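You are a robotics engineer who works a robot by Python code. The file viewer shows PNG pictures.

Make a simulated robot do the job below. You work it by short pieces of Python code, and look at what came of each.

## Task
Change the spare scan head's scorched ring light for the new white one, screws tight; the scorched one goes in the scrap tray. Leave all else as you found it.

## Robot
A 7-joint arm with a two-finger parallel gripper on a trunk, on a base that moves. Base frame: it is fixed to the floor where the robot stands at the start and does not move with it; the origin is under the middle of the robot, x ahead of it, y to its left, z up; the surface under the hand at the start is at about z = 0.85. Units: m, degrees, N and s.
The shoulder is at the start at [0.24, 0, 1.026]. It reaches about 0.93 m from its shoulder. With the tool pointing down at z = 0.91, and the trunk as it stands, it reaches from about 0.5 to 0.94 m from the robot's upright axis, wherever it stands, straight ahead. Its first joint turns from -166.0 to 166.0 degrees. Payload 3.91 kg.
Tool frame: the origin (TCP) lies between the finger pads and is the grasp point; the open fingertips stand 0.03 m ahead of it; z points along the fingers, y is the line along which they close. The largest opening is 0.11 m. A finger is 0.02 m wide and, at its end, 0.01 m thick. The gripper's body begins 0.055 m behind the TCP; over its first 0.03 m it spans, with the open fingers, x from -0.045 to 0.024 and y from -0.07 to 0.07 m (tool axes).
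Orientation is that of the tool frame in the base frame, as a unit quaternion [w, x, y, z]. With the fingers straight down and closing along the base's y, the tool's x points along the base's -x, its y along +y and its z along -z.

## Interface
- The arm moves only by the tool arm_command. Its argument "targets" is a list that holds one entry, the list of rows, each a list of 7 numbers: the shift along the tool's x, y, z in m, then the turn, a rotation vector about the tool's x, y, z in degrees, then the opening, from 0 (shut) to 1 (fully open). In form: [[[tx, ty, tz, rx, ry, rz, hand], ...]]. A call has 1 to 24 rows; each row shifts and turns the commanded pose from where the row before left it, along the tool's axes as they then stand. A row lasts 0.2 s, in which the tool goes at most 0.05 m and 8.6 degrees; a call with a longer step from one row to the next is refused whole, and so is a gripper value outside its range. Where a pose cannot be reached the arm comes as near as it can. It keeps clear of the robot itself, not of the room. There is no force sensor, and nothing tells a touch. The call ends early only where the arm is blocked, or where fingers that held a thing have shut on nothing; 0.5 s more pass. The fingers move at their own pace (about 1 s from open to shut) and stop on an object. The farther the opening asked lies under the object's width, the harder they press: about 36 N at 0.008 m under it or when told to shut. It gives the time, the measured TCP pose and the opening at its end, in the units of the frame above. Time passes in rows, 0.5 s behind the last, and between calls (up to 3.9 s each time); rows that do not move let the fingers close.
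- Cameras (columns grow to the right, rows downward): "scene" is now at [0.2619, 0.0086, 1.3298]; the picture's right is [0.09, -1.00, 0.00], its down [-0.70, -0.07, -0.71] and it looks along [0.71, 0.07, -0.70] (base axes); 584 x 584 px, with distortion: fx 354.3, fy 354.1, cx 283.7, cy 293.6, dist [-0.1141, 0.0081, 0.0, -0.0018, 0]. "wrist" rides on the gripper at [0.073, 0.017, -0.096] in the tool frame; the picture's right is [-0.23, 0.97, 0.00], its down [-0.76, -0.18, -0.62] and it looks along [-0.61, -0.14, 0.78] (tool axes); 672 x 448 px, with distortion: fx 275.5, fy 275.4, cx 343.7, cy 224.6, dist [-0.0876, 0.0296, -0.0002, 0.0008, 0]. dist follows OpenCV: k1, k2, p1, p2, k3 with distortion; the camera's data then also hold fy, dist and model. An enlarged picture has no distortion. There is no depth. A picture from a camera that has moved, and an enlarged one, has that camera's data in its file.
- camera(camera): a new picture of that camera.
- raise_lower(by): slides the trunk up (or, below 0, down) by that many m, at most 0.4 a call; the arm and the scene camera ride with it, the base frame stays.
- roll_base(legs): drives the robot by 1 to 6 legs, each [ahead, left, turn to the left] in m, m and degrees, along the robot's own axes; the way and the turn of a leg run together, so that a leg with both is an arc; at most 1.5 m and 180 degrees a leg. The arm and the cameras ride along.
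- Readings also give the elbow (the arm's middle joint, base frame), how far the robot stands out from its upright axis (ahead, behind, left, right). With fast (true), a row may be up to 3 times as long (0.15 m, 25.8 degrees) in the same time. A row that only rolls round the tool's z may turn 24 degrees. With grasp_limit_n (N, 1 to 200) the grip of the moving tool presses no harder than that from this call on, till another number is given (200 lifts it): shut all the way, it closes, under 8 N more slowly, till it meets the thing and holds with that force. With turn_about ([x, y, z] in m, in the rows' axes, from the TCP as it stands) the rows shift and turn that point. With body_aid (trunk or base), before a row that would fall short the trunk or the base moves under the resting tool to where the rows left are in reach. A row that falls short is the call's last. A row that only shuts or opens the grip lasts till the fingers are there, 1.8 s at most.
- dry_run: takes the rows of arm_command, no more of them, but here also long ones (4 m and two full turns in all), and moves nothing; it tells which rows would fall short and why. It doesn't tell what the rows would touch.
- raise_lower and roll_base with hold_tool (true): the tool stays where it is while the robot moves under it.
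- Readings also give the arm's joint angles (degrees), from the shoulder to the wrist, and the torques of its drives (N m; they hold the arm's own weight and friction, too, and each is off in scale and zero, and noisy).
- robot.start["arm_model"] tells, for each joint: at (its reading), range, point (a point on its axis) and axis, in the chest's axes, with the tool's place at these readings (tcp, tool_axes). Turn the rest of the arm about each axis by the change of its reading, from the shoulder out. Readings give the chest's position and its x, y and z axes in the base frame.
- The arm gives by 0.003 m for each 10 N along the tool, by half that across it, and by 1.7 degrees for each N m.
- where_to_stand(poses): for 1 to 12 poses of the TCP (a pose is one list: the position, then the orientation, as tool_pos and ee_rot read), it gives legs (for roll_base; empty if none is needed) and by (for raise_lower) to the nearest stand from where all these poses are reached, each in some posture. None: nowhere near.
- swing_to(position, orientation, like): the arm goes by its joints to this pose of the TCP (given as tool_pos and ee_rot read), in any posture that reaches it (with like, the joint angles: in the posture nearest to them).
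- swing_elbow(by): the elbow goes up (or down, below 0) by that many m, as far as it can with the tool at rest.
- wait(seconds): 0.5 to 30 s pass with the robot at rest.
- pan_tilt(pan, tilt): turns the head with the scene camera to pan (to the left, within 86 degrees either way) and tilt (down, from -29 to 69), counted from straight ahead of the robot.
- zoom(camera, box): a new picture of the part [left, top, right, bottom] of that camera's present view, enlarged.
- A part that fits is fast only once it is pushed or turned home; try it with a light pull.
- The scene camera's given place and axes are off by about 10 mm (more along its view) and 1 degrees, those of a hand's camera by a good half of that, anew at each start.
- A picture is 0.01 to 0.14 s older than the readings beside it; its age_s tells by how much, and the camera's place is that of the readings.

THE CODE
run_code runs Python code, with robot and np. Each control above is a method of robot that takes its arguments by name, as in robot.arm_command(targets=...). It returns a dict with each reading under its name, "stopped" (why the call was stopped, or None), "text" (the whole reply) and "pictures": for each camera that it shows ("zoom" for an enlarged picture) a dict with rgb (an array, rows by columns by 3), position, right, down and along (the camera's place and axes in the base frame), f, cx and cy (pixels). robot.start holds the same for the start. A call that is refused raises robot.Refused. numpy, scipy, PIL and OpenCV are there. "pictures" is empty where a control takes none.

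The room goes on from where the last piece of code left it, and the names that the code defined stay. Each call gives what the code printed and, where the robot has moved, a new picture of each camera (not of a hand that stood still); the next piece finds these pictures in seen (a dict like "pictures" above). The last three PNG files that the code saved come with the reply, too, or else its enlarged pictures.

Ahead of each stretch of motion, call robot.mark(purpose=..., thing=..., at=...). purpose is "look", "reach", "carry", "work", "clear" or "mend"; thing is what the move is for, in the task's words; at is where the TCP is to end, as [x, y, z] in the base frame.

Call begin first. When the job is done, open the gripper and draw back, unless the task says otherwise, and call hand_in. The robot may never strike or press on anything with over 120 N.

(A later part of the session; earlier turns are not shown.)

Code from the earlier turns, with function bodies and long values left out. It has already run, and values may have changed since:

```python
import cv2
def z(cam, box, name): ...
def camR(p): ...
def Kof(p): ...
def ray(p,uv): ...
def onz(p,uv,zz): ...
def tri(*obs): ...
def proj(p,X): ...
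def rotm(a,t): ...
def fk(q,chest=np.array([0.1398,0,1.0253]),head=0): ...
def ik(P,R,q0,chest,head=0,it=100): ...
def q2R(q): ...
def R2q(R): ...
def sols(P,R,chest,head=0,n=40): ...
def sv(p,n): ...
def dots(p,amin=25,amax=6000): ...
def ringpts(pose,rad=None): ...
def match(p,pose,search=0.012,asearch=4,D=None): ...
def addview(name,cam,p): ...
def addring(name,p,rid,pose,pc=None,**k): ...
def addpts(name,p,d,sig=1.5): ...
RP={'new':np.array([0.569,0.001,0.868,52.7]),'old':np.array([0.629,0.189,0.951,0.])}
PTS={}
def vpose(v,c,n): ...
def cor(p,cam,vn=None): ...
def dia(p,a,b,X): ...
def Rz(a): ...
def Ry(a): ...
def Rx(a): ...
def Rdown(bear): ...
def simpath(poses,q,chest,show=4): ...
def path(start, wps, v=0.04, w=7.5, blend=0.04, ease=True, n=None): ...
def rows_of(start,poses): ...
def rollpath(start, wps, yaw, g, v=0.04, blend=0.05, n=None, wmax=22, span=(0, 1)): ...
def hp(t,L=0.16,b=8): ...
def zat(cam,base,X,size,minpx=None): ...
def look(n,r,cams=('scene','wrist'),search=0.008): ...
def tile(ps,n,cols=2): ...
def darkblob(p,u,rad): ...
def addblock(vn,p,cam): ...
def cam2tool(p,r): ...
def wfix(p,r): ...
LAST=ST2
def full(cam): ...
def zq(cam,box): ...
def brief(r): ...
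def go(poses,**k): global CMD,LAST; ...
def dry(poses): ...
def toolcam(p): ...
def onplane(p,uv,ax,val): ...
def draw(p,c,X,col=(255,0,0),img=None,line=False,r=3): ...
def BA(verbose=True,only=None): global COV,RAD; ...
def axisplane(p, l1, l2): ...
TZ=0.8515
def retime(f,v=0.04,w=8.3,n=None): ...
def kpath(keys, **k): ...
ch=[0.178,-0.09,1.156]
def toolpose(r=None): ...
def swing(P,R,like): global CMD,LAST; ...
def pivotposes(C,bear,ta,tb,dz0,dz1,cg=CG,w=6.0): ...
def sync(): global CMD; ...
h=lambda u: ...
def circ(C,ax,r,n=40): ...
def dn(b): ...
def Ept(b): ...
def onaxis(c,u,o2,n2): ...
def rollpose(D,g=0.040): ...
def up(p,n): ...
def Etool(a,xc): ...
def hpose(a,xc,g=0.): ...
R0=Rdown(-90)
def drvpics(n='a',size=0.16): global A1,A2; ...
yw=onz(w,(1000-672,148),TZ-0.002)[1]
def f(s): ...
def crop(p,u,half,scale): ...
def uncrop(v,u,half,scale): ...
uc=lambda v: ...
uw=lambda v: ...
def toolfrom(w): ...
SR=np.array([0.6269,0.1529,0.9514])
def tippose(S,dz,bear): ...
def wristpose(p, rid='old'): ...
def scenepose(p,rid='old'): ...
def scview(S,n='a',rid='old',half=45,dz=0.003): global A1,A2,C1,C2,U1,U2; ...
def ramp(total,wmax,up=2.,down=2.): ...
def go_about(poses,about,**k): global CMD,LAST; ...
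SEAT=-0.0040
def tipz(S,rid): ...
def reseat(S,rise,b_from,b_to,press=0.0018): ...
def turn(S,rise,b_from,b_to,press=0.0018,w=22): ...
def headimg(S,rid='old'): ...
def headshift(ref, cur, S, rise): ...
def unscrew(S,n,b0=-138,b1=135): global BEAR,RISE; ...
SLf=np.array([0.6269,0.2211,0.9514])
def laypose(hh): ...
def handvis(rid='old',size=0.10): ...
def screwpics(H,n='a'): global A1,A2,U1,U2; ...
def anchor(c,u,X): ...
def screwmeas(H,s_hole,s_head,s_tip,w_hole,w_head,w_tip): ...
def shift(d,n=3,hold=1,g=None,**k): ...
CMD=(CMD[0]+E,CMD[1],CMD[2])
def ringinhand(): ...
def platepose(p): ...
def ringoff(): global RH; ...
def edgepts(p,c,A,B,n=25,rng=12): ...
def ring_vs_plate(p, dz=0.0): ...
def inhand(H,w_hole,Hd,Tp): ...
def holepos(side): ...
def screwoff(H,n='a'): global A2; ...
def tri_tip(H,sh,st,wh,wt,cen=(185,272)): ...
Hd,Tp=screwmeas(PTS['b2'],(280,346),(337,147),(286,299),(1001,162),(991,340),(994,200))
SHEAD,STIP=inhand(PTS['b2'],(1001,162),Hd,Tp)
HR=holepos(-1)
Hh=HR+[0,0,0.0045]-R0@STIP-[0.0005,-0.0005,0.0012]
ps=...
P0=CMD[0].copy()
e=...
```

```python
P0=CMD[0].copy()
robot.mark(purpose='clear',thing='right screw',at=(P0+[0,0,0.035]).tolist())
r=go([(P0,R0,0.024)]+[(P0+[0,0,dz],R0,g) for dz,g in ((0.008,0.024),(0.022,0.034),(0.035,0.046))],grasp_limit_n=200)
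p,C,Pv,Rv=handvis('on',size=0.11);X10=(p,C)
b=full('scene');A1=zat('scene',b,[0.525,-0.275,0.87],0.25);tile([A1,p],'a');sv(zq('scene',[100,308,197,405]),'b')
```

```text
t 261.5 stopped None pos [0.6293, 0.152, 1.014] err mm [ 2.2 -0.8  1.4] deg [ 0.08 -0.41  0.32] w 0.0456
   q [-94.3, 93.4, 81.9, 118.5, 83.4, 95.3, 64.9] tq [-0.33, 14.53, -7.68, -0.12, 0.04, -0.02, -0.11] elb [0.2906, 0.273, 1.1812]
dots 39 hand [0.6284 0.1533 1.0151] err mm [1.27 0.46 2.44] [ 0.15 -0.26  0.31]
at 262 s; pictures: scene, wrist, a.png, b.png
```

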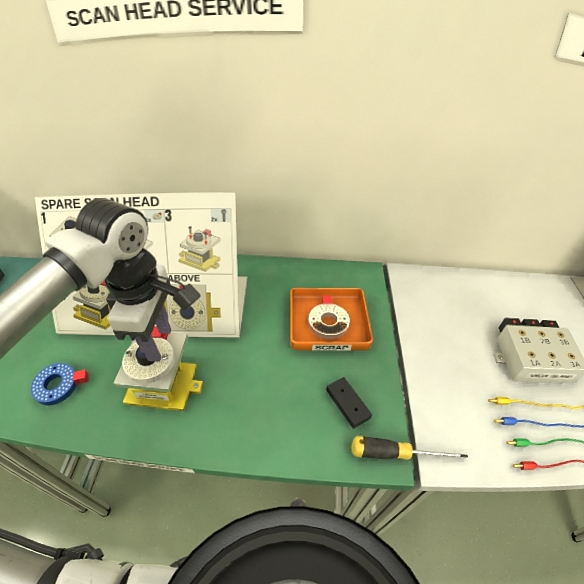

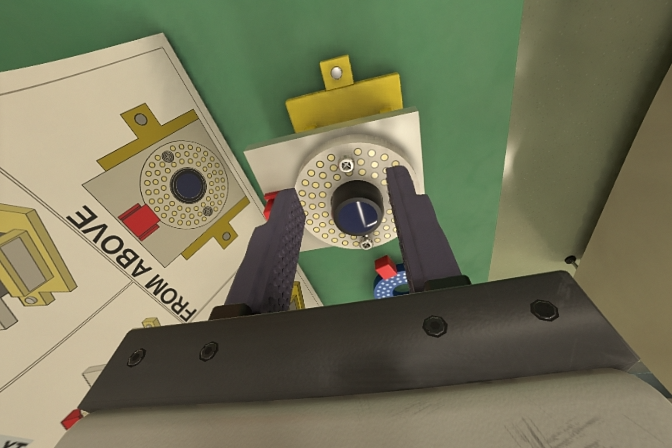

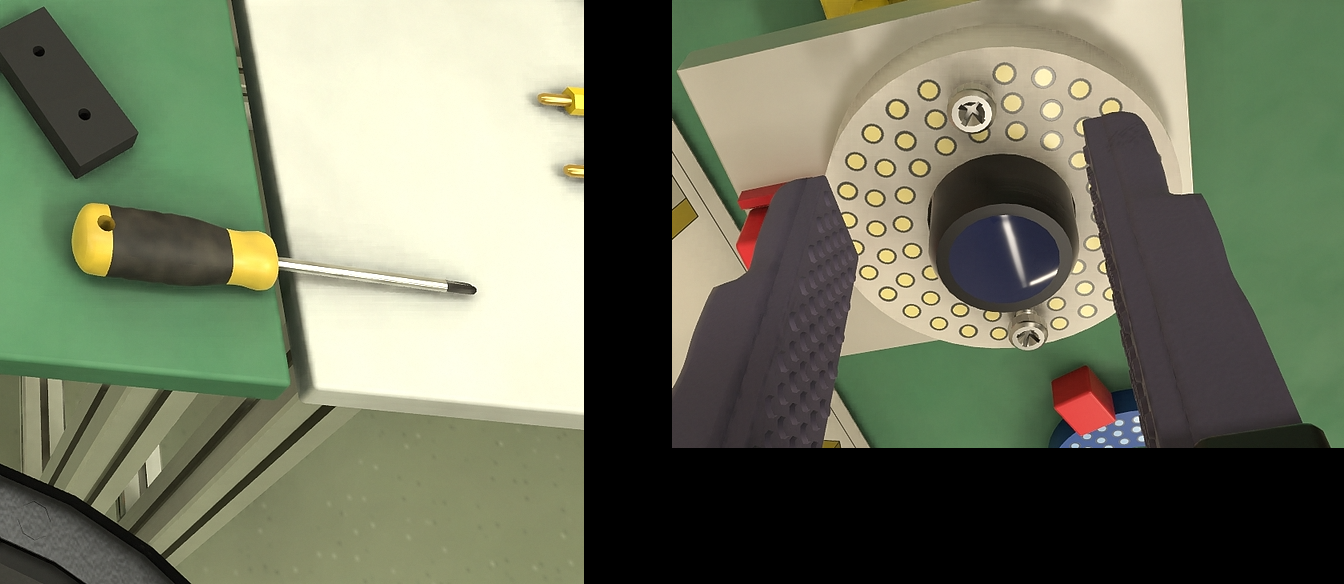

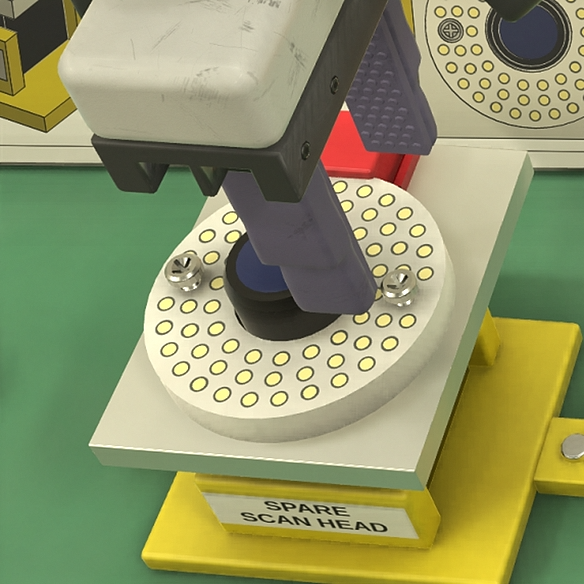

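```python
c=cor(A1,'scene');c=anchor(c,(84,114),PTS['b2'])
T7=onz(c,(477,290),0.8575);B7=onz(c,(71,238),0.869);bd=np.degrees(np.arctan2(*(T7-B7)[1::-1]));print(T7,B7,bd)
Rd=Rdown(bd)@Ry(63);u=(T7-B7)/np.linalg.norm(T7-B7);G3=B7+u*0.0173;G3[2]=0.8752;print(G3)
E=np.array([0.0018,-0.001,0.0012]);Hd_=G3-E+[0,0.004,0.028]
P0=CMD[0].copy()
ps=kpath([[0,*P0,-90,0,0.046],[0.25,0.635,0.04,1.02,-90,3,0.046],[0.65,0.615,-0.14,0.965,-90,30,0.046],[1,*Hd_,bd,63,0.046]],v=0.04)
simpath([p[:2] for p in ps],LAST['joint angles'],ch,3)
t_=robot.dry_run(targets=[rows_of(CMD,ps)])['text'];print(t_)
if 'every row' in t_:
    robot.mark(purpose='reach',thing='screwdriver',at=G3.tolist())
    r=go(ps+[ps[-1]]*2)
```

```text
[ 0.528  -0.3825  0.8575] [ 0.5316 -0.1765  0.869 ] -90.99992366290489
[ 0.5313 -0.1937  0.8752]
0 [-93.  93.  82. 120.  83.  95.  63.] 0.0 [[0.294, 0.27, 1.183], [0.629, 0.138, 1.22]]
3 [-84.  94.  80. 126.  79.  93.  47.] 0.0 [[0.349, 0.263, 1.185], [0.635, 0.045, 1.224]]
6 [-77.  87.  82. 132.  78.  84.  35.] 0.0 [[0.395, 0.252, 1.144], [0.627, -0.021, 1.192]]
9 [-80.  72.  91. 137.  82.  71.  36.] 0.0 [[0.375, 0.24, 1.043], [0.602, -0.033, 1.111]]
12 [-100.   58.  111.  140.   80.   63.   55.] 0.0 [[0.261, 0.209, 0.953], [0.542, -0.011, 1.011]]
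13 [-103.   57.  115.  140.   78.   63.   59.] 0.0 [[0.241, 0.202, 0.946], [0.533, -0.006, 0.995]]
every row is in reach
t 265.0 stopped None pos [0.5318, -0.1889, 0.9037] err mm [ 2.3 -0.2  1.7] deg [-0.11 -0.1   0.21] w 0.0456
   q [-103.3, 56.9, 114.3, 140.2, 77.8, 62.2, 58.8] tq [-0.06, 8.0, -4.16, 5.55, -0.69, -0.62, -0.06] elb [0.2436, 0.203, 0.9476]
at 265 s; pictures: scene, wrist
```

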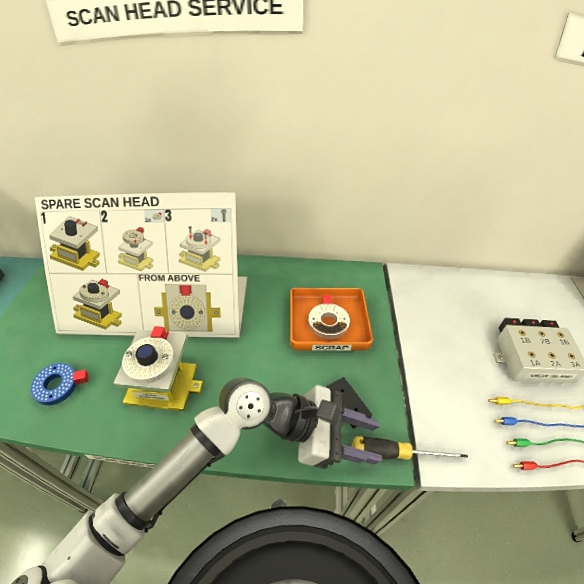

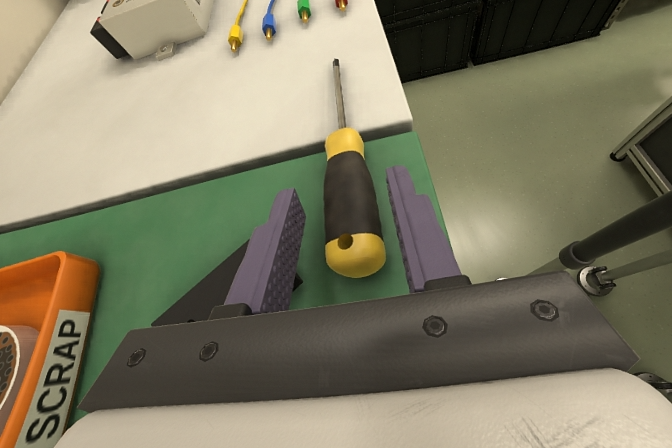

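```python
SCR0=zq('scene',[100,308,197,405])
w=cor(full('wrist'),'wrist');print(onz(w,(354.5,250),0.869),onz(w,(336,62),0.8575))
E=np.array([0.002,-0.0005,0.0014]);CMD=(CMD[0]+E,CMD[1],CMD[2])
ps=path(CMD,[(G3+[0,0.001,0.012],Rd,0.042),(G3,Rd,0.041)],v=0.009,blend=0.006)+[(G3,Rd,0.041),(G3,Rd,0.)]
r=go(ps)
TIP=np.array([0.0688,0,0.174]);Tq=np.array([0.66,-0.287,TZ+0.016]);Pq=Tq-R0@TIP
if 0.030<r['width']<0.034:
    ps=path(CMD,[(CMD[0]+[0.002,0,0.04],Rd,0),(np.array([0.60,-0.205,1.0]),Rdown(-90)@Ry(35),0),(Pq,R0,0)],v=0.03,w=7.5,blend=0.03)
    robot.mark(purpose='carry',thing='screwdriver',at=Pq.tolist())
    r=go(ps+[ps[-1]]);drvpics()
```

```text
[ 0.5326 -0.1902  0.869 ] [ 0.5274 -0.374   0.8575]
t 267.1 stopped None pos [0.531, -0.1934, 0.8746] err mm [-0.3  0.3 -0.6] deg [-0.22 -0.13  0.32] w 0.0326
   q [-104.4, 55.6, 119.1, 137.8, 80.4, 61.2, 62.1] tq [0.89, 7.59, -4.34, 5.61, -0.65, -0.58, -0.01] elb [0.2368, 0.1949, 0.9376]
t 269.8 stopped None pos [0.6611, -0.2182, 1.0422] err mm [ 1.1 -0.   0.7] deg [-0.24  0.08  0.16] w 0.0324
   q [-43.6, 99.6, 80.5, 121.7, 76.8, 92.7, 10.5] tq [-0.02, 14.52, -7.57, -1.3, 0.13, -0.11, -0.04] elb [0.5606, 0.1298, 1.2174]
at 270 s; pictures: scene, wrist, a.png
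```

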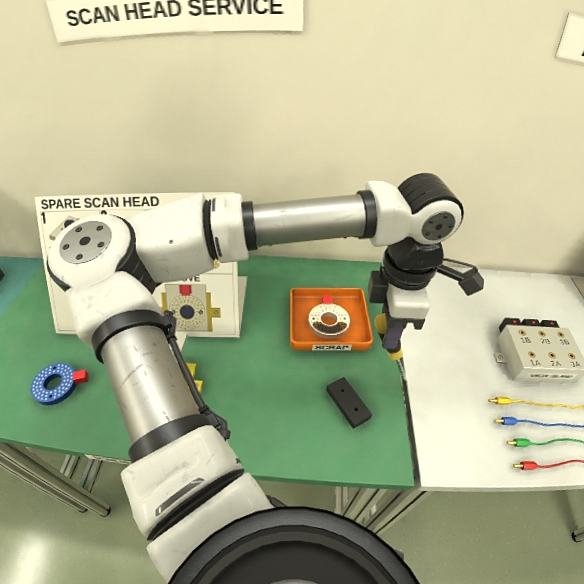

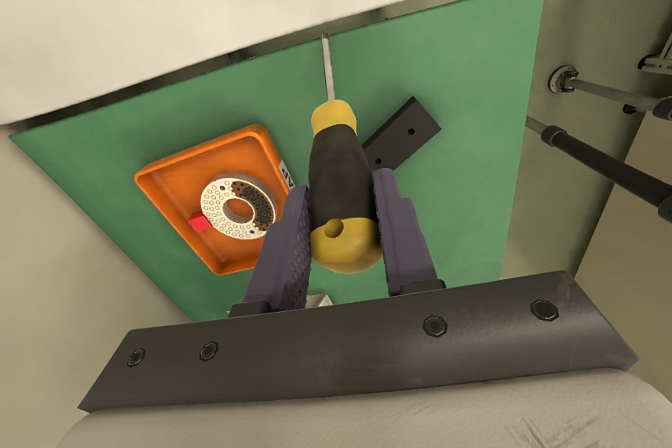

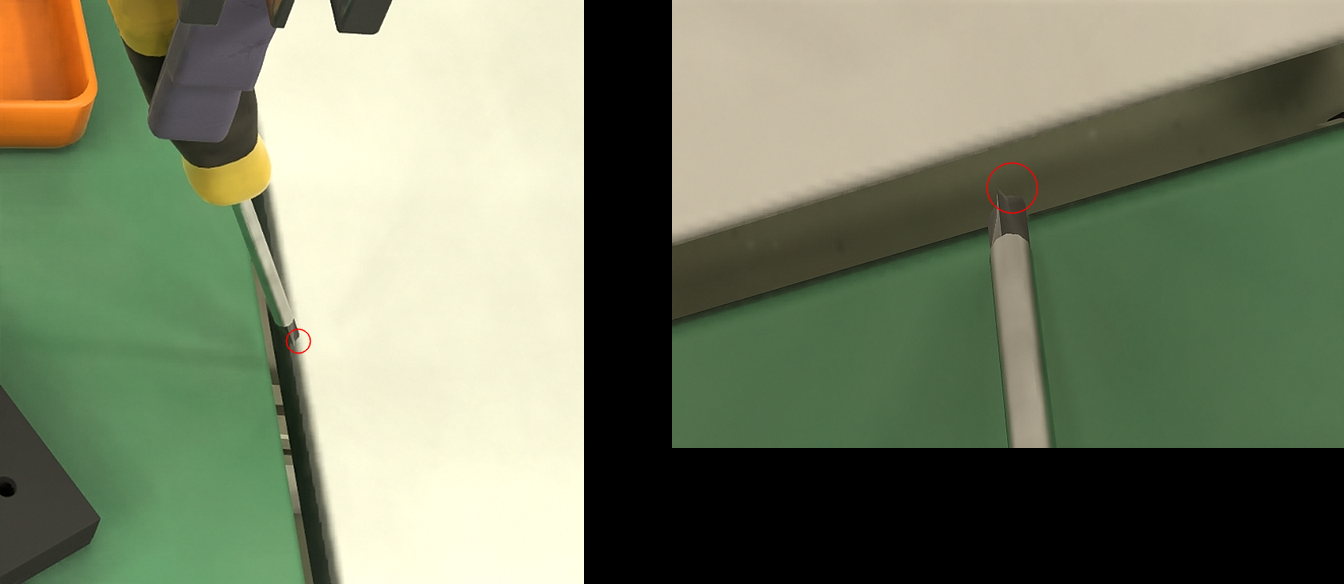

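```python
PV=np.array([-0.001,0,0.016]);Lp=np.linalg.norm(TIP-PV);a0=np.arcsin((TIP-PV)[0]/Lp)
Tin=np.array([0.6603,yw+0.003,TZ-0.010]);Pin=Tin-R0@TIP
ps=path(CMD,[(Pin+[0,0.0015,0.012],R0,0),(Pin,R0,0)],v=0.01,blend=0.004)
def f(s):
    a=a0*(1-s);return (Pin+np.array([0,-Lp*(np.sin(a0)-np.sin(a))-0.0055*min(1,2*s),Lp*(np.cos(a)-np.cos(a0))]),R0,0.)
ps+=retime(f,v=0.012);P0=ps[-1][0].copy();ps+=[ps[-1]]
robot.mark(purpose='work',thing='screwdriver (bring it in line with the hand)',at=P0.tolist())
r=go(ps)
TIP=np.array([0,0.001,0.191]);drvpics('b')
ps=[(P0+[0,0.007,0.002],R0,0.)]
Ph=np.array([*SR[:2],0.980+0.191])
ps+=kpath([[0,*ps[-1][0],-90,0,0],[0.15,P0[0],P0[1]+0.012,P0[2]+0.05,-85,0,0],[0.7,0.64,-0.0,1.175,70,0,0],[1,*Ph,135,0,0]],v=0.04,w=14)
robot.mark(purpose='carry',thing='screwdriver to the right screw',at=Ph.tolist())
print(len(ps));r=go(ps+[ps[-1]]*min(2,24-len(ps)),fast=True);BEAR=135
A1=zq('scene',[100,308,197,405]);A2=zq('wrist',[290,50,402,125])
C1,n1=scenepose(A1,'on');C2,n2=wristpose(A2,'on');Pv,Rv=toolfrom(C2);print(n1,n2,Pv)
UA=proj(C1,SR+[0,0,0.018])[0].round();UB=proj(C2,SR+[0,0,0.018])[0].round()
tile([crop(A1,UA,60,5),crop(A2,UB,60,5)],'a')
```

```text
t 272.9 stopped None pos [0.6615, -0.2943, 1.0308] err mm [1.2 0.9 0.6] deg [ 1.13 -0.49  0.16] w 0.0312
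   q [-30.3, 100.8, 84.3, 116.1, 78.3, 91.4, 3.4] tq [1.31, 14.33, -8.64, -1.4, -0.41, -1.41, 0.0] elb [0.6032, 0.0553, 1.227]
20
t 277.4 stopped None pos [0.6267, 0.1538, 1.1722] err mm [-0.2  0.9  1.2] deg [ 0.36 -0.03  0.44] w 0.0312
   q [-94.8, 111.5, 70.6, 108.5, 63.3, 100.3, -155.4] tq [0.29, 15.05, -7.52, -3.01, 0.18, -0.02, 0.05] elb [0.2855, 0.2431, 1.2997]
54 45 [0.6267 0.1536 1.172 ]
at 277 s; pictures: scene, wrist, b.png, a.png
```

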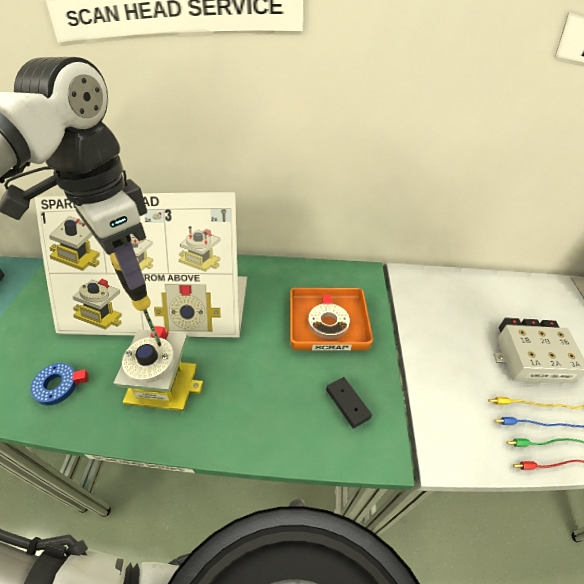

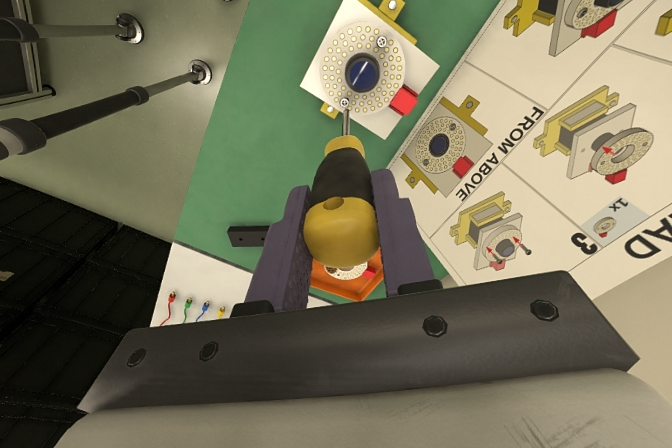

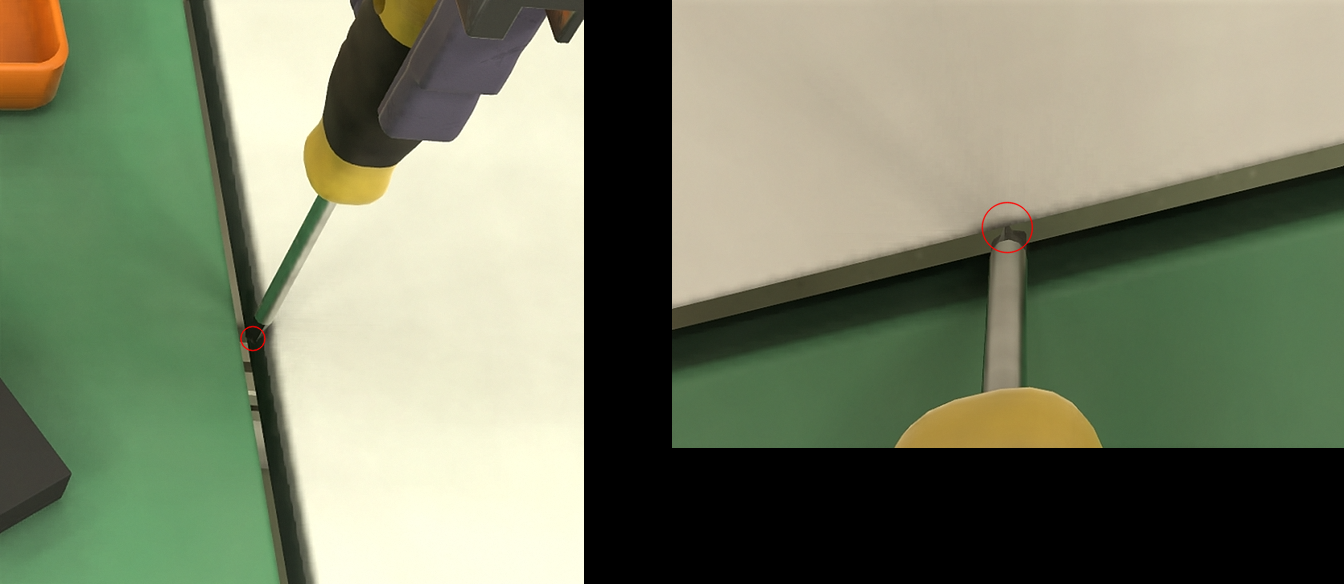

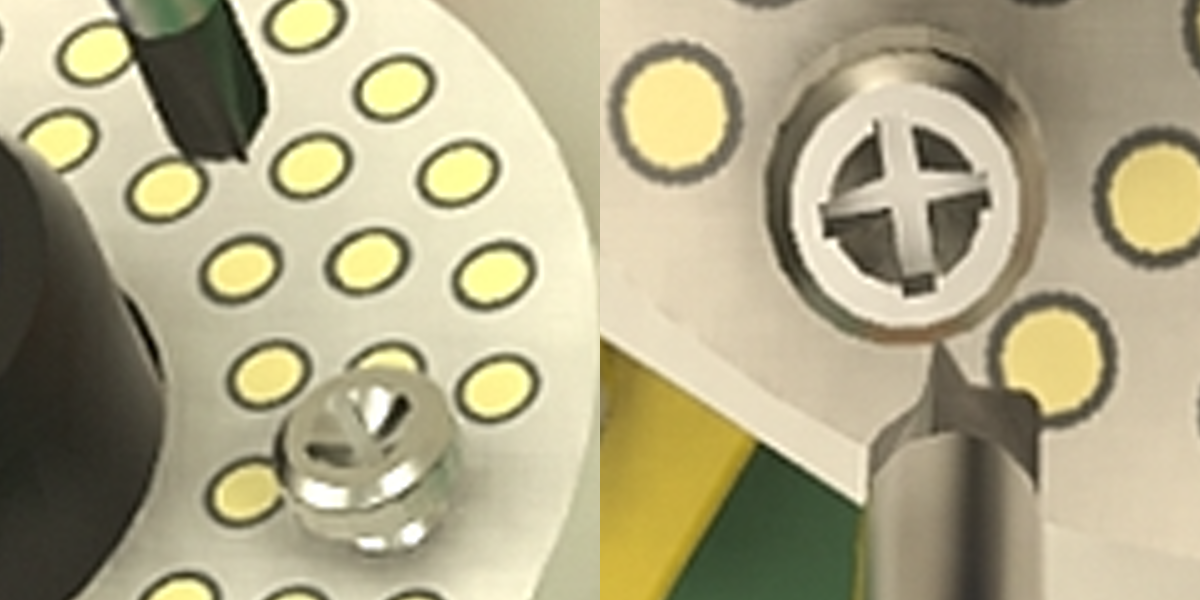

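```python
uc=lambda v:uncrop(v,UA,60,5);uw=lambda v:uncrop((v[0]-600,v[1]),UB,60,5)
X,e_=tri((C1,uc((178,18))),(C2,uw((955,517))));bk=Rv.T@(X-Pv);print('black',bk,e_)
o2,n2=axisplane(C2,(uw((870,490)),uw((1040,490))),(uw((870,598)),uw((1044,598))))
print('tip',Rv.T@(onaxis(C1,uc((233,150)),o2,n2)-Pv))
Xs,e_=tri((C1,uc((358,427))),(C2,uw((905,205))));print('screw top',(Xs-SR)*1e3,e_)
def crossang(c,pts,z_):
    Q=[onz(c,u,z_) for u in pts];a=[np.degrees(np.arctan2(*(Q[0]-Q[1])[1::-1]))%90,np.degrees(np.arctan2(*(Q[2]-Q[3])[1::-1]))%90];return a
print(crossang(C2,[uw(u) for u in ((895,120),(919,295),(823,221),(988,189))],Xs[2]))
AL=zq('wrist',[326,10,438,85]);CL,n=wristpose(AL,'on');UL=proj(CL,SLf+[0,0,.005])[0].round();UL1=proj(C1,SLf+[0,0,.005])[0].round()
tile([crop(A1,UL1,60,5),crop(AL,UL,60,5)],'a')
```

```text
black [-0.0017  0.0009  0.1762] [0.00016589745442964574, 0.00016589745442983052]
tip [-0.0015  0.001   0.1893]
screw top [0.1025 0.0174 4.6558] [3.545459807567139e-05, 3.5454598075579915e-05]
[np.float64(40.3724192593038), np.float64(42.39535082284519)]
at 277 s; pictures: a.png
```

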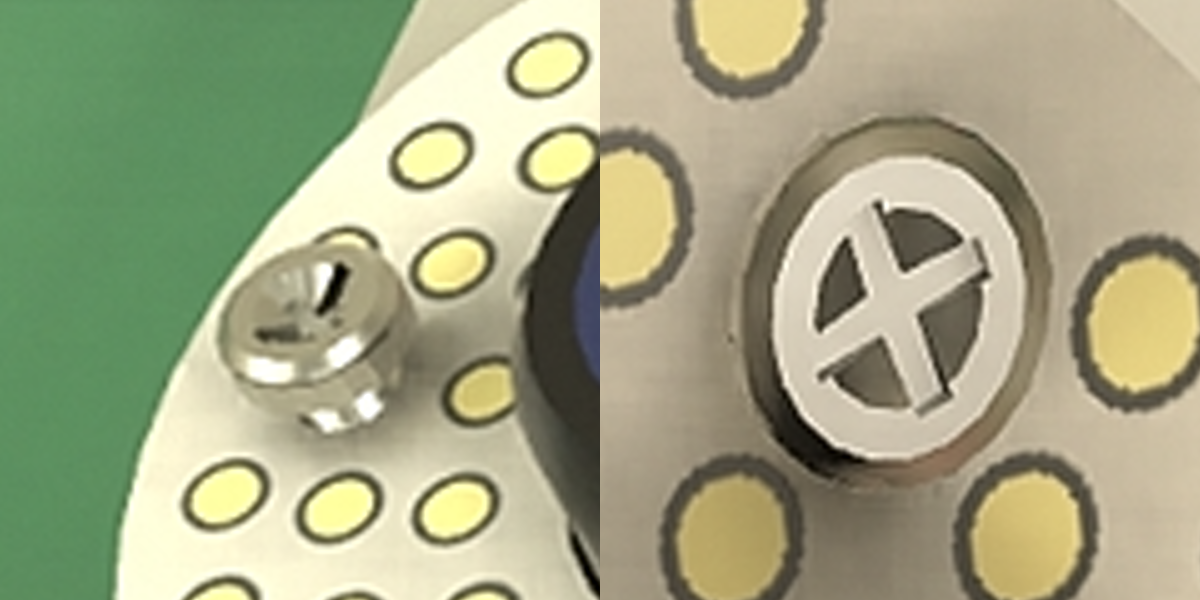

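```python
XL,e_=tri((C1,uncrop((302,307),UL1,60,5)),(CL,uncrop((899-600,307),UL,60,5)));print('left top',(XL-SLf)*1e3,e_)
CRL=crossang(CL,[uncrop((u[0]-600,u[1]),UL,60,5) for u in ((868,209),(932,407),(813,357),(986,257))],XL[2]);print(CRL)
TIP=np.array([-0.0016,0.001,0.190]);OFF=np.array([0.0001,0.0013,0.0008]);BEAR=132.5;RISE=0.0047
ps=path(CMD,[tippose(SR,0.012,BEAR),tippose(SR,0.0035,BEAR)],v=0.007,blend=0.004)
robot.mark(purpose='work',thing='right screw (seat the bit)',at=ps[-1][0].tolist())
r=go(ps+[ps[-1]])
_=scview(SR,rid='on',dz=0.005)
```

```text
left top [ 0.0253 -0.0958  4.3473] [8.075670990916605e-05, 8.07567099090764e-05]
[np.float64(57.614507628169804), np.float64(58.48514549605645)]
t 278.9 stopped None pos [0.6247, 0.1519, 1.1445] err mm [-0.3 -0.2  0.4] deg [0.15 0.06 0.58] w 0.0312
   q [-95.2, 109.5, 72.7, 111.4, 65.6, 98.2, -153.9] tq [-0.46, 14.07, -7.61, -2.22, 0.08, -0.08, -0.01] elb [0.2824, 0.2492, 1.2867]
dots 51 33 scene shift [ 0.0002 -0.      0.    ] tip-screw mm [-0.44 -0.06  3.83] tilt [0.23 0.02 0.54]
at 279 s; pictures: scene, wrist, a.png
```

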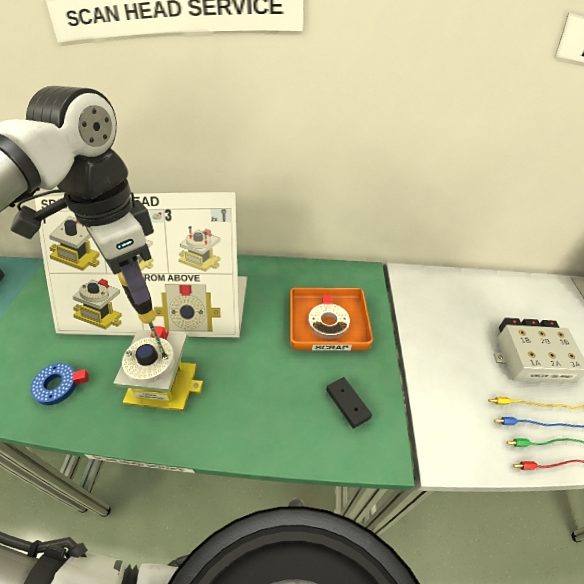

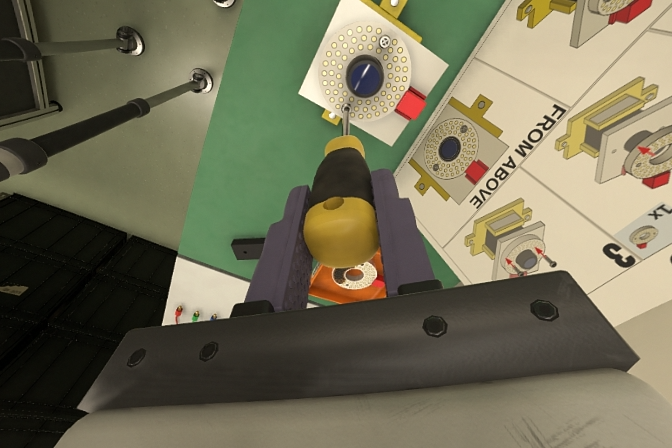

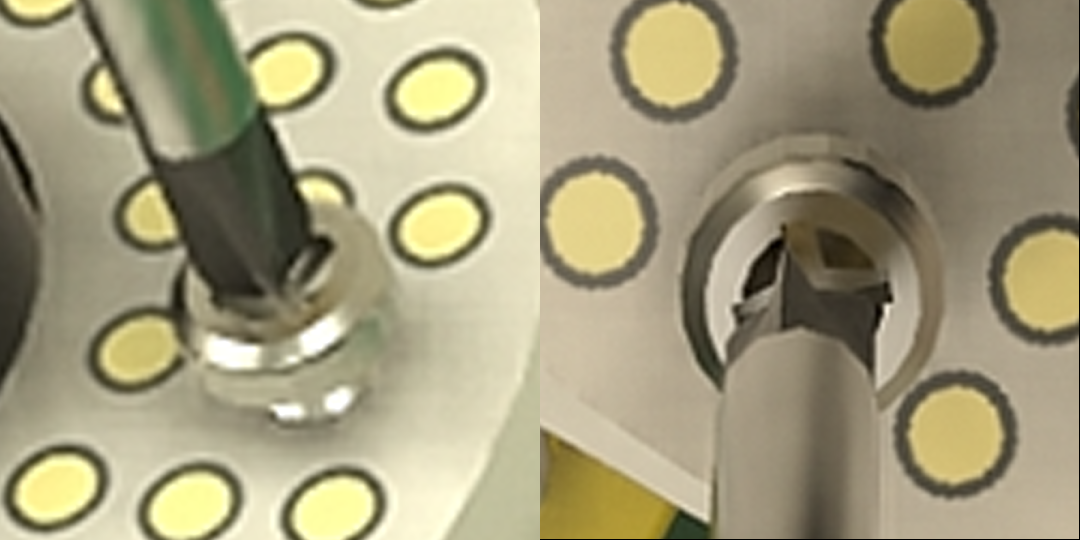

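```python
OFF=np.array([-0.0001,0.0011,0.0009])
def turn_in(S,rise,b_from,b_to,press=0.002,w=22):
    return go_about([tippose(S,SEAT+rise-press+0.001*(b_to-b_from)/360*u,b_from+(b_to-b_from)*u) for u in ramp(b_to-b_from,w)],TIP)
robot.mark(purpose='work',thing='right screw (screw in)',at=tippose(SR,SEAT,0)[0].tolist())
r=go([tippose(SR,0.001,BEAR),tippose(SR,SEAT+RISE-0.002,BEAR)]);i1=scview(SR,None,rid='on',dz=0.005);ref=headimg(SR,'on')
turn_in(SR,RISE,BEAR,-142,w=18);BEAR=-142
cur=headimg(SR,'on');print(headshift(ref,cur,SR,RISE));i2=scview(SR,None,rid='on',dz=0.005);tile(i1+i2,'a')
ring_vs_plate(cur[0])
```

```text
t 279.8 stopped None pos [0.6237, 0.1525, 1.1434] err mm [-1.5  0.2  4.2] deg [ 0.37 -0.29  0.58] w 0.0312
   q [-95.3, 109.3, 72.8, 111.8, 65.9, 97.8, -154.1] tq [0.69, 12.88, -4.79, -1.54, -0.04, 0.2, 0.07] elb [0.2813, 0.2479, 1.2833]
dots 51 33 scene shift [0.0002 0.     0.    ] tip-screw mm [ 0.  -0.1  1.2] tilt [ 0.35 -0.31  0.57]
t 283.6 stopped None pos [0.625, 0.1507, 1.1423] err mm [-1.4  0.7  3.9] deg [ 0.22 -0.29  0.17] w 0.0312
   q [-93.9, 105.0, 70.1, 111.9, 68.6, 101.7, 118.9] tq [0.22, 12.71, -5.27, -0.97, -0.33, 0.01, 0.02] elb [0.2885, 0.255, 1.2626]
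(np.float64(-0.00069804313255221), np.float64(1.956726578576262e-05), 0.9739603996276855)
dots 51 33 scene shift [ 0.0001 -0.0002  0.    ] tip-screw mm [-0.06  0.06  0.66] tilt [ 0.23 -0.35  0.76]
dots 51 ring from near edge, left edge (mm), yaw [ 50.73 -49.21   0.28] edge yaw 0.04
at 284 s; pictures: scene, wrist, a.png
```

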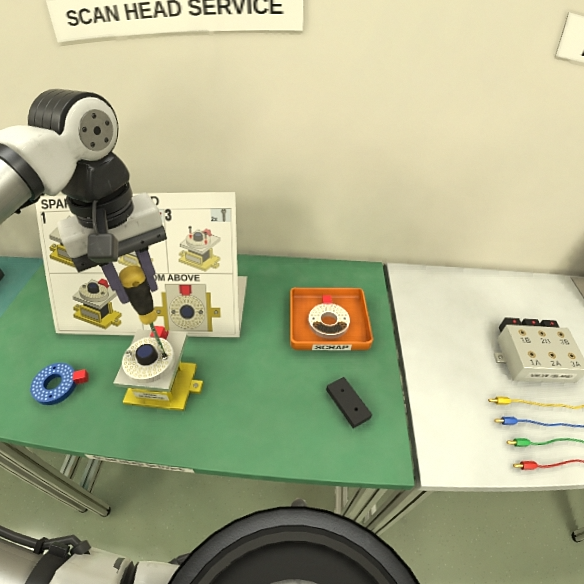

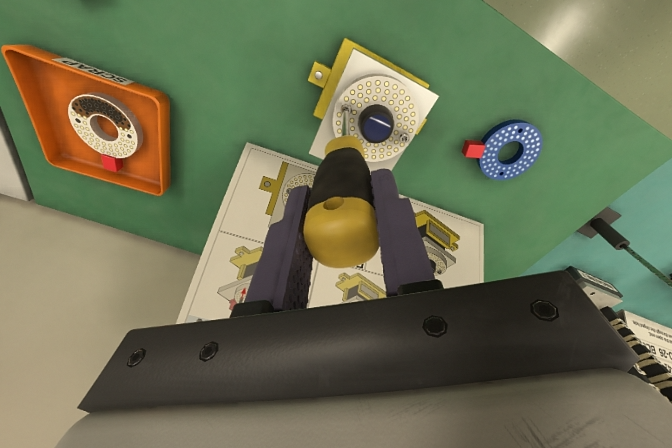

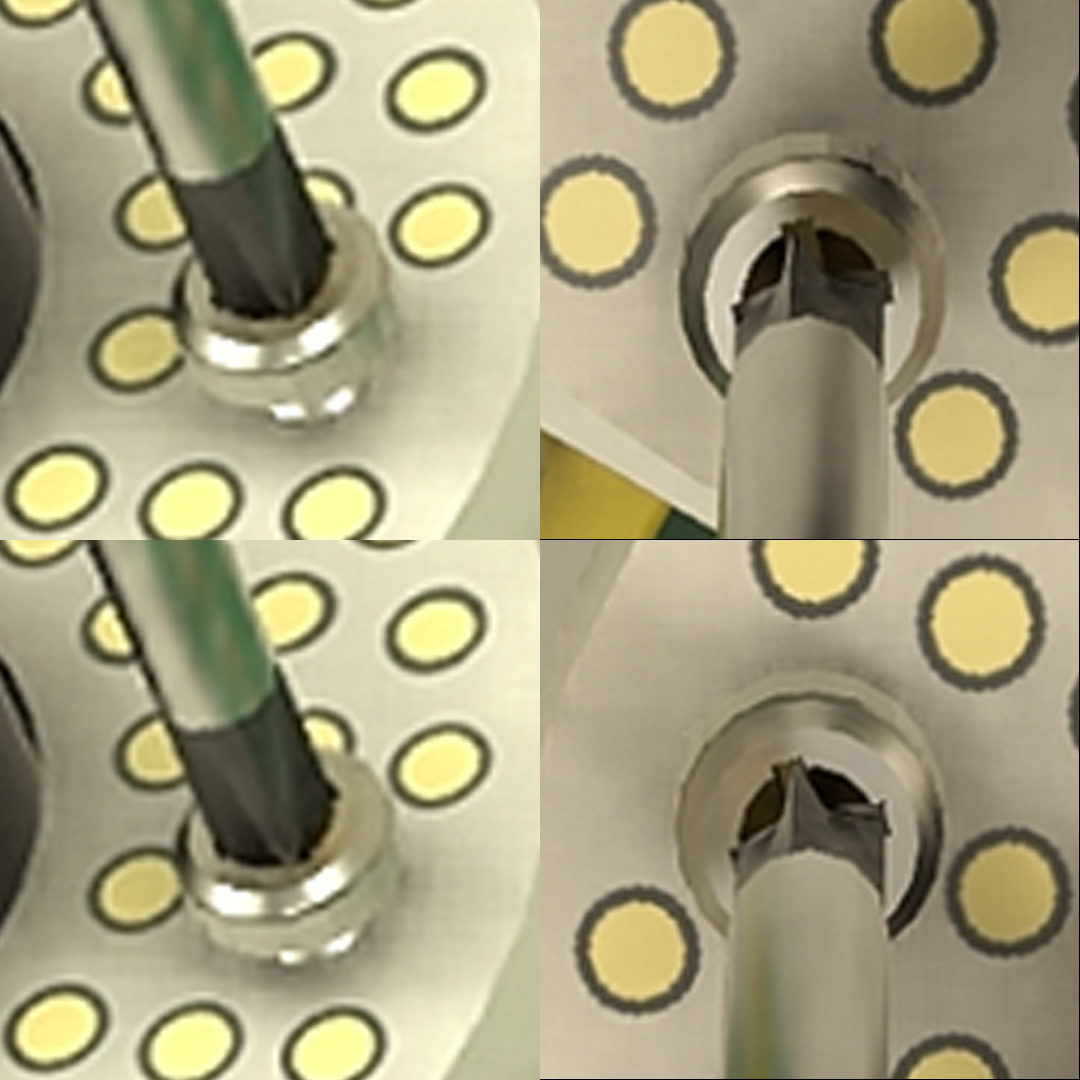

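```python
SEAT=-0.0034;RISE=0.00396
def screwin(S,n,b0,b1,stop=0.0009):
    global RISE,BEAR
    ims=[];ref=headimg(S,'on')
    for k in range(n):
        if RISE<stop: break
        reseat(S,RISE,BEAR,b0,press=0.0014);BEAR=b0
        e=LAST['tool_pos'][2]-CMD[0][2]-OFF[2]
        if e>0.0036: print('not seated?',e);ims+=scview(S,None,rid='on');break
        turn_in(S,RISE,b0,b1,press=0.0016);BEAR=b1
        cur=headimg(S,'on');dz,ds,sc=headshift(ref,cur,S,RISE);ref=cur;RISE+=dz
        print('>>> rise',round(RISE*1e3,2),'step',round(dz*1e3,2),'side',round(ds*1e3,2),'score',round(sc,2));ims+=scview(S,None,rid='on',dz=0.004)
        if dz>-0.0005 or dz<-0.001 or sc<0.8:break
    tile([cv2.resize(i,None,fx=.7,fy=.7,interpolation=cv2.INTER_AREA) for i in ims],'a',4)
screwin(SR,4,132,-142)
```

```text
t 287.7 stopped None pos [0.6237, 0.1518, 1.1405] err mm [-1.5 -0.5  0.8] deg [ 0.33 -0.4  -0.05] w 0.0312
   q [-96.1, 110.6, 73.5, 112.0, 65.0, 96.3, -152.4] tq [0.24, 13.8, -6.3, -1.93, -0.24, 0.15, 0.0] elb [0.2796, 0.2469, 1.2892]
t 290.9 stopped None pos [0.6241, 0.1484, 1.1421] err mm [-2.3 -1.6  3.4] deg [ 0.48 -0.68  0.07] w 0.0312
   q [-94.5, 106.2, 70.8, 112.5, 68.1, 100.3, 119.2] tq [0.0, 13.85, -5.59, -1.37, -0.37, 0.24, -0.02] elb [0.2866, 0.2537, 1.2644]
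>>> rise 3.23 step -0.73 side -0.02 score 0.99
dots 51 34 scene shift [ 0.0002 -0.0002  0.    ] tip-screw mm [ 0.    0.09 -0.23] tilt [ 0.48 -0.62  0.21]
t 294.9 stopped None pos [0.6234, 0.1512, 1.1414] err mm [-1.8 -1.1  2.5] deg [ 0.49 -0.59 -0.05] w 0.0312
   q [-96.5, 111.3, 74.1, 112.4, 64.7, 95.2, -152.0] tq [0.2, 12.99, -6.3, -2.05, -0.16, 0.19, -0.06] elb [0.2754, 0.2436, 1.2982]
t 298.1 stopped None pos [0.6253, 0.1502, 1.14] err mm [-1.1  0.2  2. ] deg [ 0.33 -0.25  0.17] w 0.0312
   q [-93.8, 105.3, 70.6, 111.9, 68.5, 101.4, 119.0] tq [0.8, 13.76, -4.74, -1.47, -0.32, 0.18, 0.01] elb [0.2926, 0.2553, 1.261]
>>> rise 2.5 step -0.73 side -0.02 score 0.99
dots 51 32 scene shift [0.0002 0.     0.    ] tip-screw mm [-0.06  0.14 -0.95] tilt [ 0.42 -0.25  0.43]
t 302.4 stopped None pos [0.6233, 0.1518, 1.1394] err mm [-1.9 -0.5  1.2] deg [ 0.48 -0.34 -0.05] w 0.0312
   q [-96.1, 110.6, 73.6, 112.2, 65.2, 96.2, -152.4] tq [0.86, 12.74, -5.61, -2.02, -0.25, 0.22, -0.04] elb [0.279, 0.2472, 1.2894]
t 305.7 stopped None pos [0.6249, 0.1508, 1.1398] err mm [-1.5  0.8  2.6] deg [ 0.33 -0.25 -0.08] w 0.0312
   q [-94.4, 106.9, 71.7, 112.0, 67.6, 99.7, 119.9] tq [0.17, 12.28, -4.74, -1.6, -0.35, -0.01, 0.0] elb [0.2867, 0.2539, 1.2688]
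>>> rise 1.8 step -0.7 side 0.02 score 0.98
dots 51 33 scene shift [ 0.0001 -0.      0.    ] tip-screw mm [-0.13  0.16 -1.58] tilt [ 0.34 -0.28 -0.08]
t 309.8 stopped None pos [0.6236, 0.1537, 1.1399] err mm [-1.6  1.4  2.4] deg [ 0.16 -0.2  -0.16] w 0.0312
   q [-96.4, 111.7, 74.6, 111.9, 64.3, 95.0, -151.5] tq [0.33, 13.66, -5.63, -1.48, -0.03, 0.01, -0.05] elb [0.2765, 0.2441, 1.2956]
t 313.0 stopped None pos [0.626, 0.1509, 1.1381] err mm [-0.4  0.9  1.6] deg [ 0.15 -0.43  0.17] w 0.0312
   q [-93.8, 104.3, 70.3, 112.0, 69.1, 101.9, 118.8] tq [0.7, 13.9, -5.27, -1.44, -0.09, 0.18, 0.04] elb [0.2903, 0.2556, 1.2532]
>>> rise 1.03 step -0.77 side -0.07 score 0.99
dots 52 31 scene shift [ 0.0002 -0.      0.    ] tip-screw mm [-0.19  0.07 -2.5 ] tilt [ 0.15 -0.37  0.43]
at 313 s; pictures: scene, wrist, a.png
```

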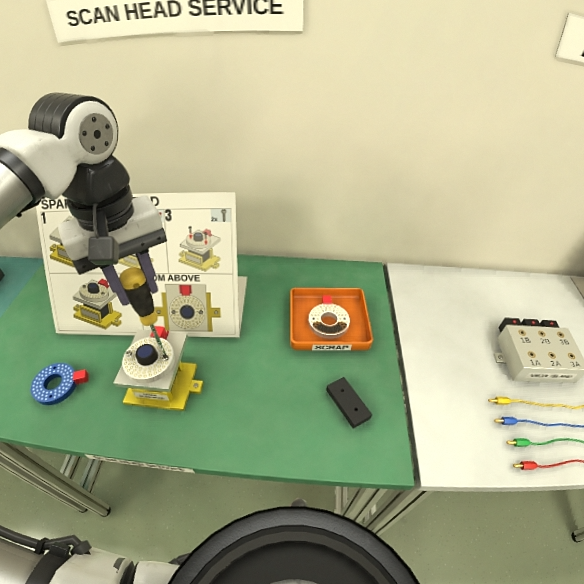

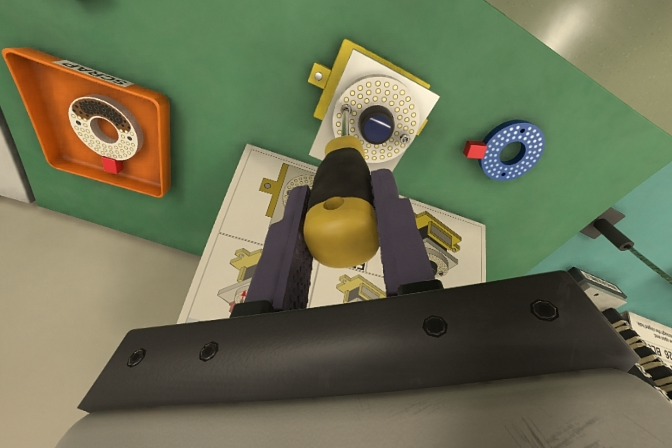

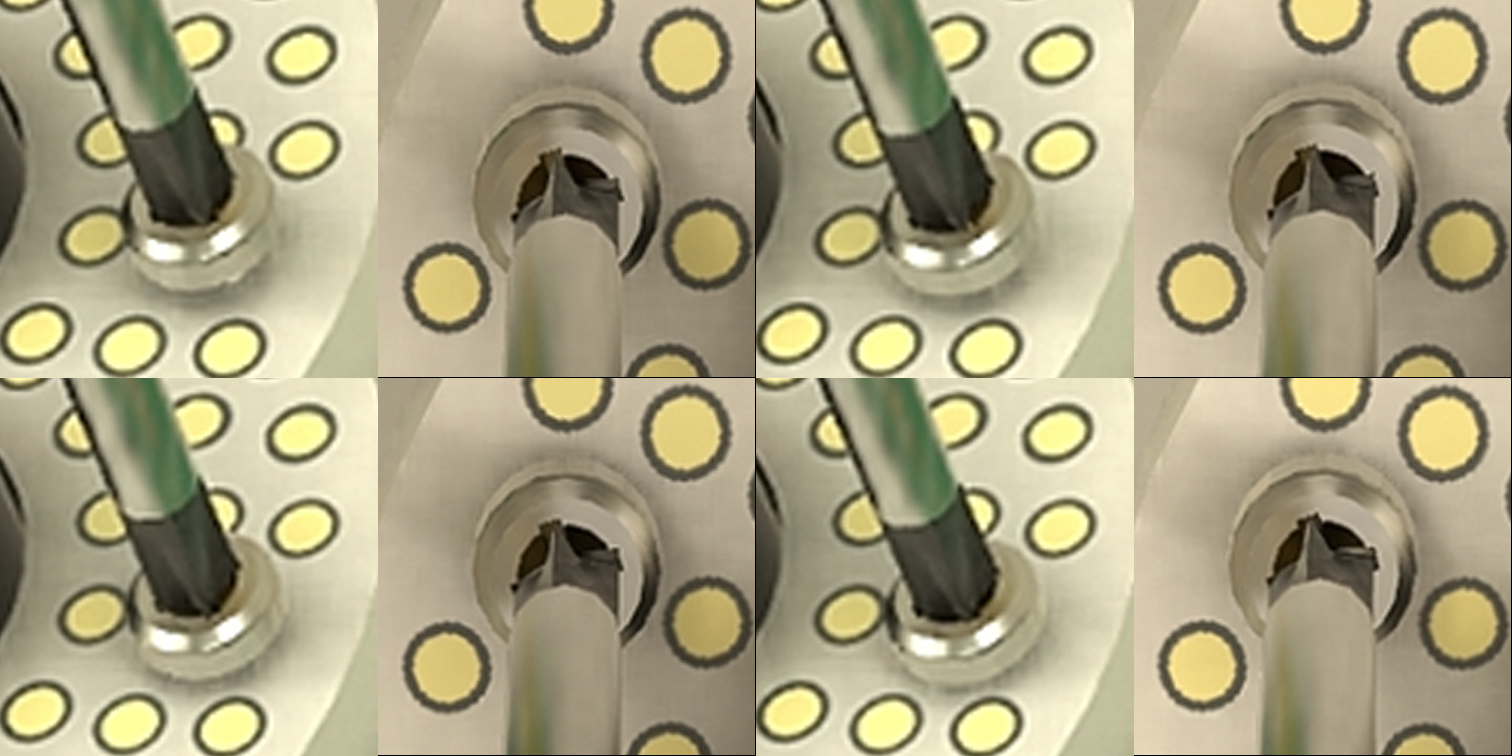

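```python
RISE_R=RISE;OFF=np.array([-0.0004,0.0010,0.0009])
ps=[tippose(SR,z_,BEAR) for z_ in (0.002,0.012,0.024)]
us=ramp(291,23);ps+=[tippose(SR+(SLf-SR)*u,0.026,-142+291*u) for u in us];ps+=[ps[-1]]
robot.mark(purpose='carry',thing='screwdriver to the left screw',at=ps[-1][0].tolist())
r=go(ps,fast=True);BEAR=149;RISE=0.0045
robot.mark(purpose='work',thing='left screw (seat the bit)',at=tippose(SLf,0,BEAR)[0].tolist())
r=go([tippose(SLf,z_,BEAR) for z_ in (0.02,0.012,0.007,0.0035,0.0035)])
_=scview(SLf,rid='on',dz=0.005)
```

```text
t 317.0 stopped None pos [0.625, 0.2204, 1.1657] err mm [-0.4  0.3 -0.8] deg [ 0.11 -0.03  0.04] w 0.0312
   q [-97.5, 112.0, 75.1, 101.3, 65.2, 99.2, -157.8] tq [0.01, 14.93, -7.95, -2.14, 0.04, -0.07, 0.01] elb [0.2691, 0.2416, 1.2998]
t 318.2 stopped None pos [0.6235, 0.2202, 1.1446] err mm [-1.9  0.1  0.6] deg [ 0.3  -0.2  -0.07] w 0.0312
   q [-97.8, 110.7, 76.8, 103.4, 66.9, 97.2, -158.4] tq [-0.45, 14.44, -6.99, -2.57, 0.03, 0.04, 0.05] elb [0.2688, 0.2451, 1.2906]
dots 58 34 scene shift [0.0001 0.0001 0.    ] tip-screw mm [-0.34 -0.71  2.91] tilt [ 0.23 -0.15 -0.1 ]
at 318 s; pictures: scene, wrist, a.png
```

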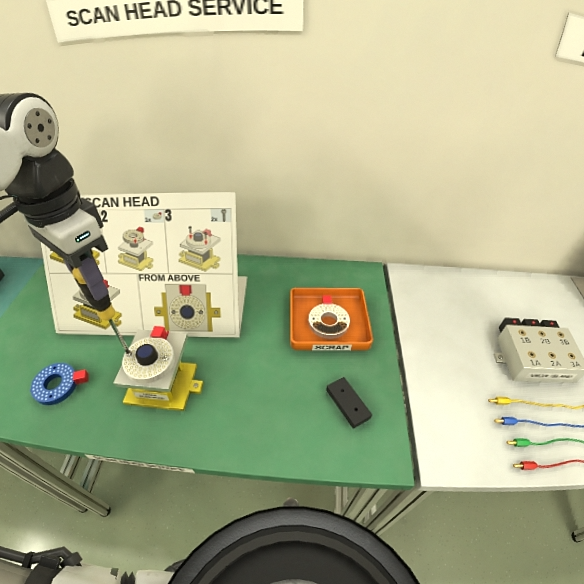

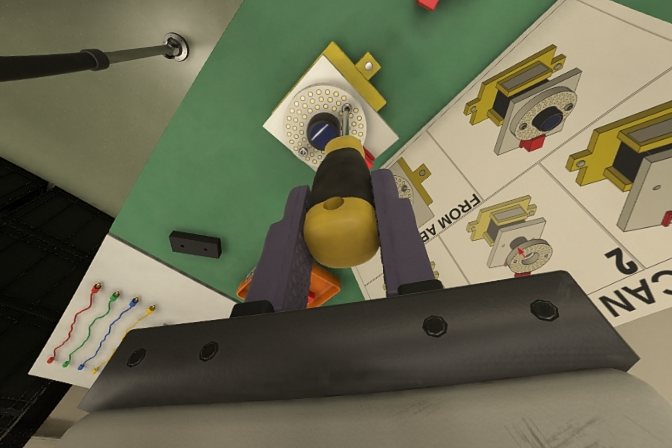

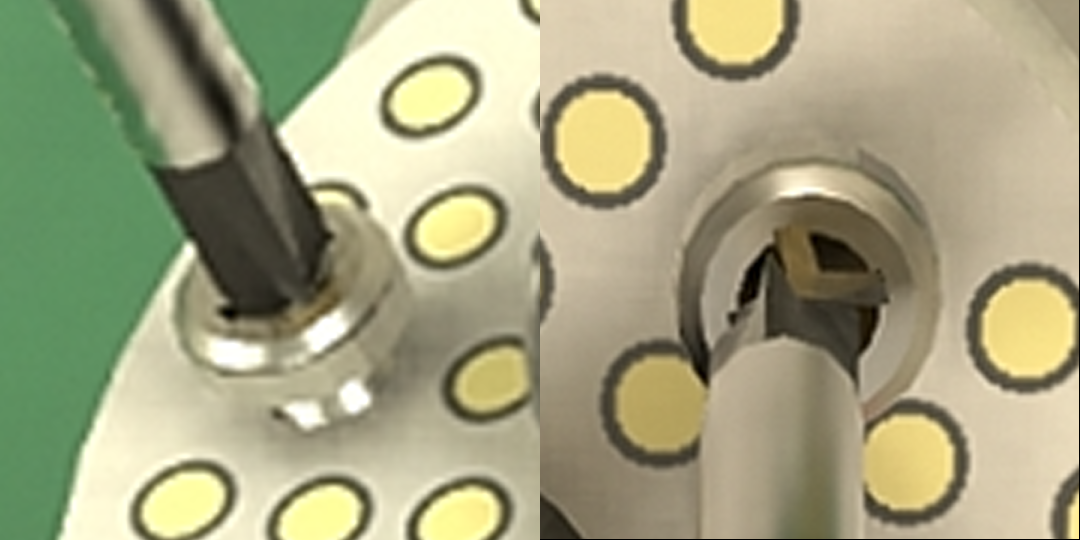

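```python
OFF=np.array([-0.0006,0.0005,0.0006])
robot.mark(purpose='work',thing='left screw (screw in)',at=tippose(SLf,SEAT,0)[0].tolist())
r=go([tippose(SLf,0.0015,BEAR),tippose(SLf,SEAT+RISE-0.002,BEAR)]);i1=scview(SLf,None,rid='on',dz=0.005);ref=headimg(SLf,'on')
turn_in(SLf,RISE,BEAR,-125,w=18);BEAR=-125
cur=headimg(SLf,'on');print(headshift(ref,cur,SLf,RISE));i2=scview(SLf,None,rid='on',dz=0.005);tile(i1+i2,'a')
```

```text
t 319.0 stopped None pos [0.6234, 0.2211, 1.1431] err mm [-2.2  0.5  3.2] deg [ 0.05 -0.25 -0.1 ] w 0.0312
   q [-97.8, 110.5, 77.0, 103.2, 67.0, 97.1, -158.2] tq [-0.03, 13.34, -5.08, -1.23, 0.1, -0.03, -0.1] elb [0.2673, 0.2456, 1.2915]
dots 57 34 scene shift [ 0.0002 -0.      0.    ] tip-screw mm [-0.07  0.09  1.2 ] tilt [ 0.02 -0.25 -0.11]
t 322.8 stopped None pos [0.6258, 0.2176, 1.1416] err mm [-1.6 -1.1  2.5] deg [ 0.11 -0.46 -0.08] w 0.0312
   q [-96.4, 105.3, 73.1, 103.7, 70.9, 101.7, 113.3] tq [0.81, 13.6, -5.55, -1.29, 0.06, 0.26, -0.03] elb [0.2773, 0.256, 1.2598]
(np.float64(-0.000765321134950974), np.float64(-6.0624372621870745e-05), 0.985759437084198)
dots 58 33 scene shift [ 0.0002 -0.0001  0.    ] tip-screw mm [-0.25 -0.2   0.43] tilt [ 0.09 -0.46  0.91]
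at 323 s; pictures: scene, wrist, a.png
```

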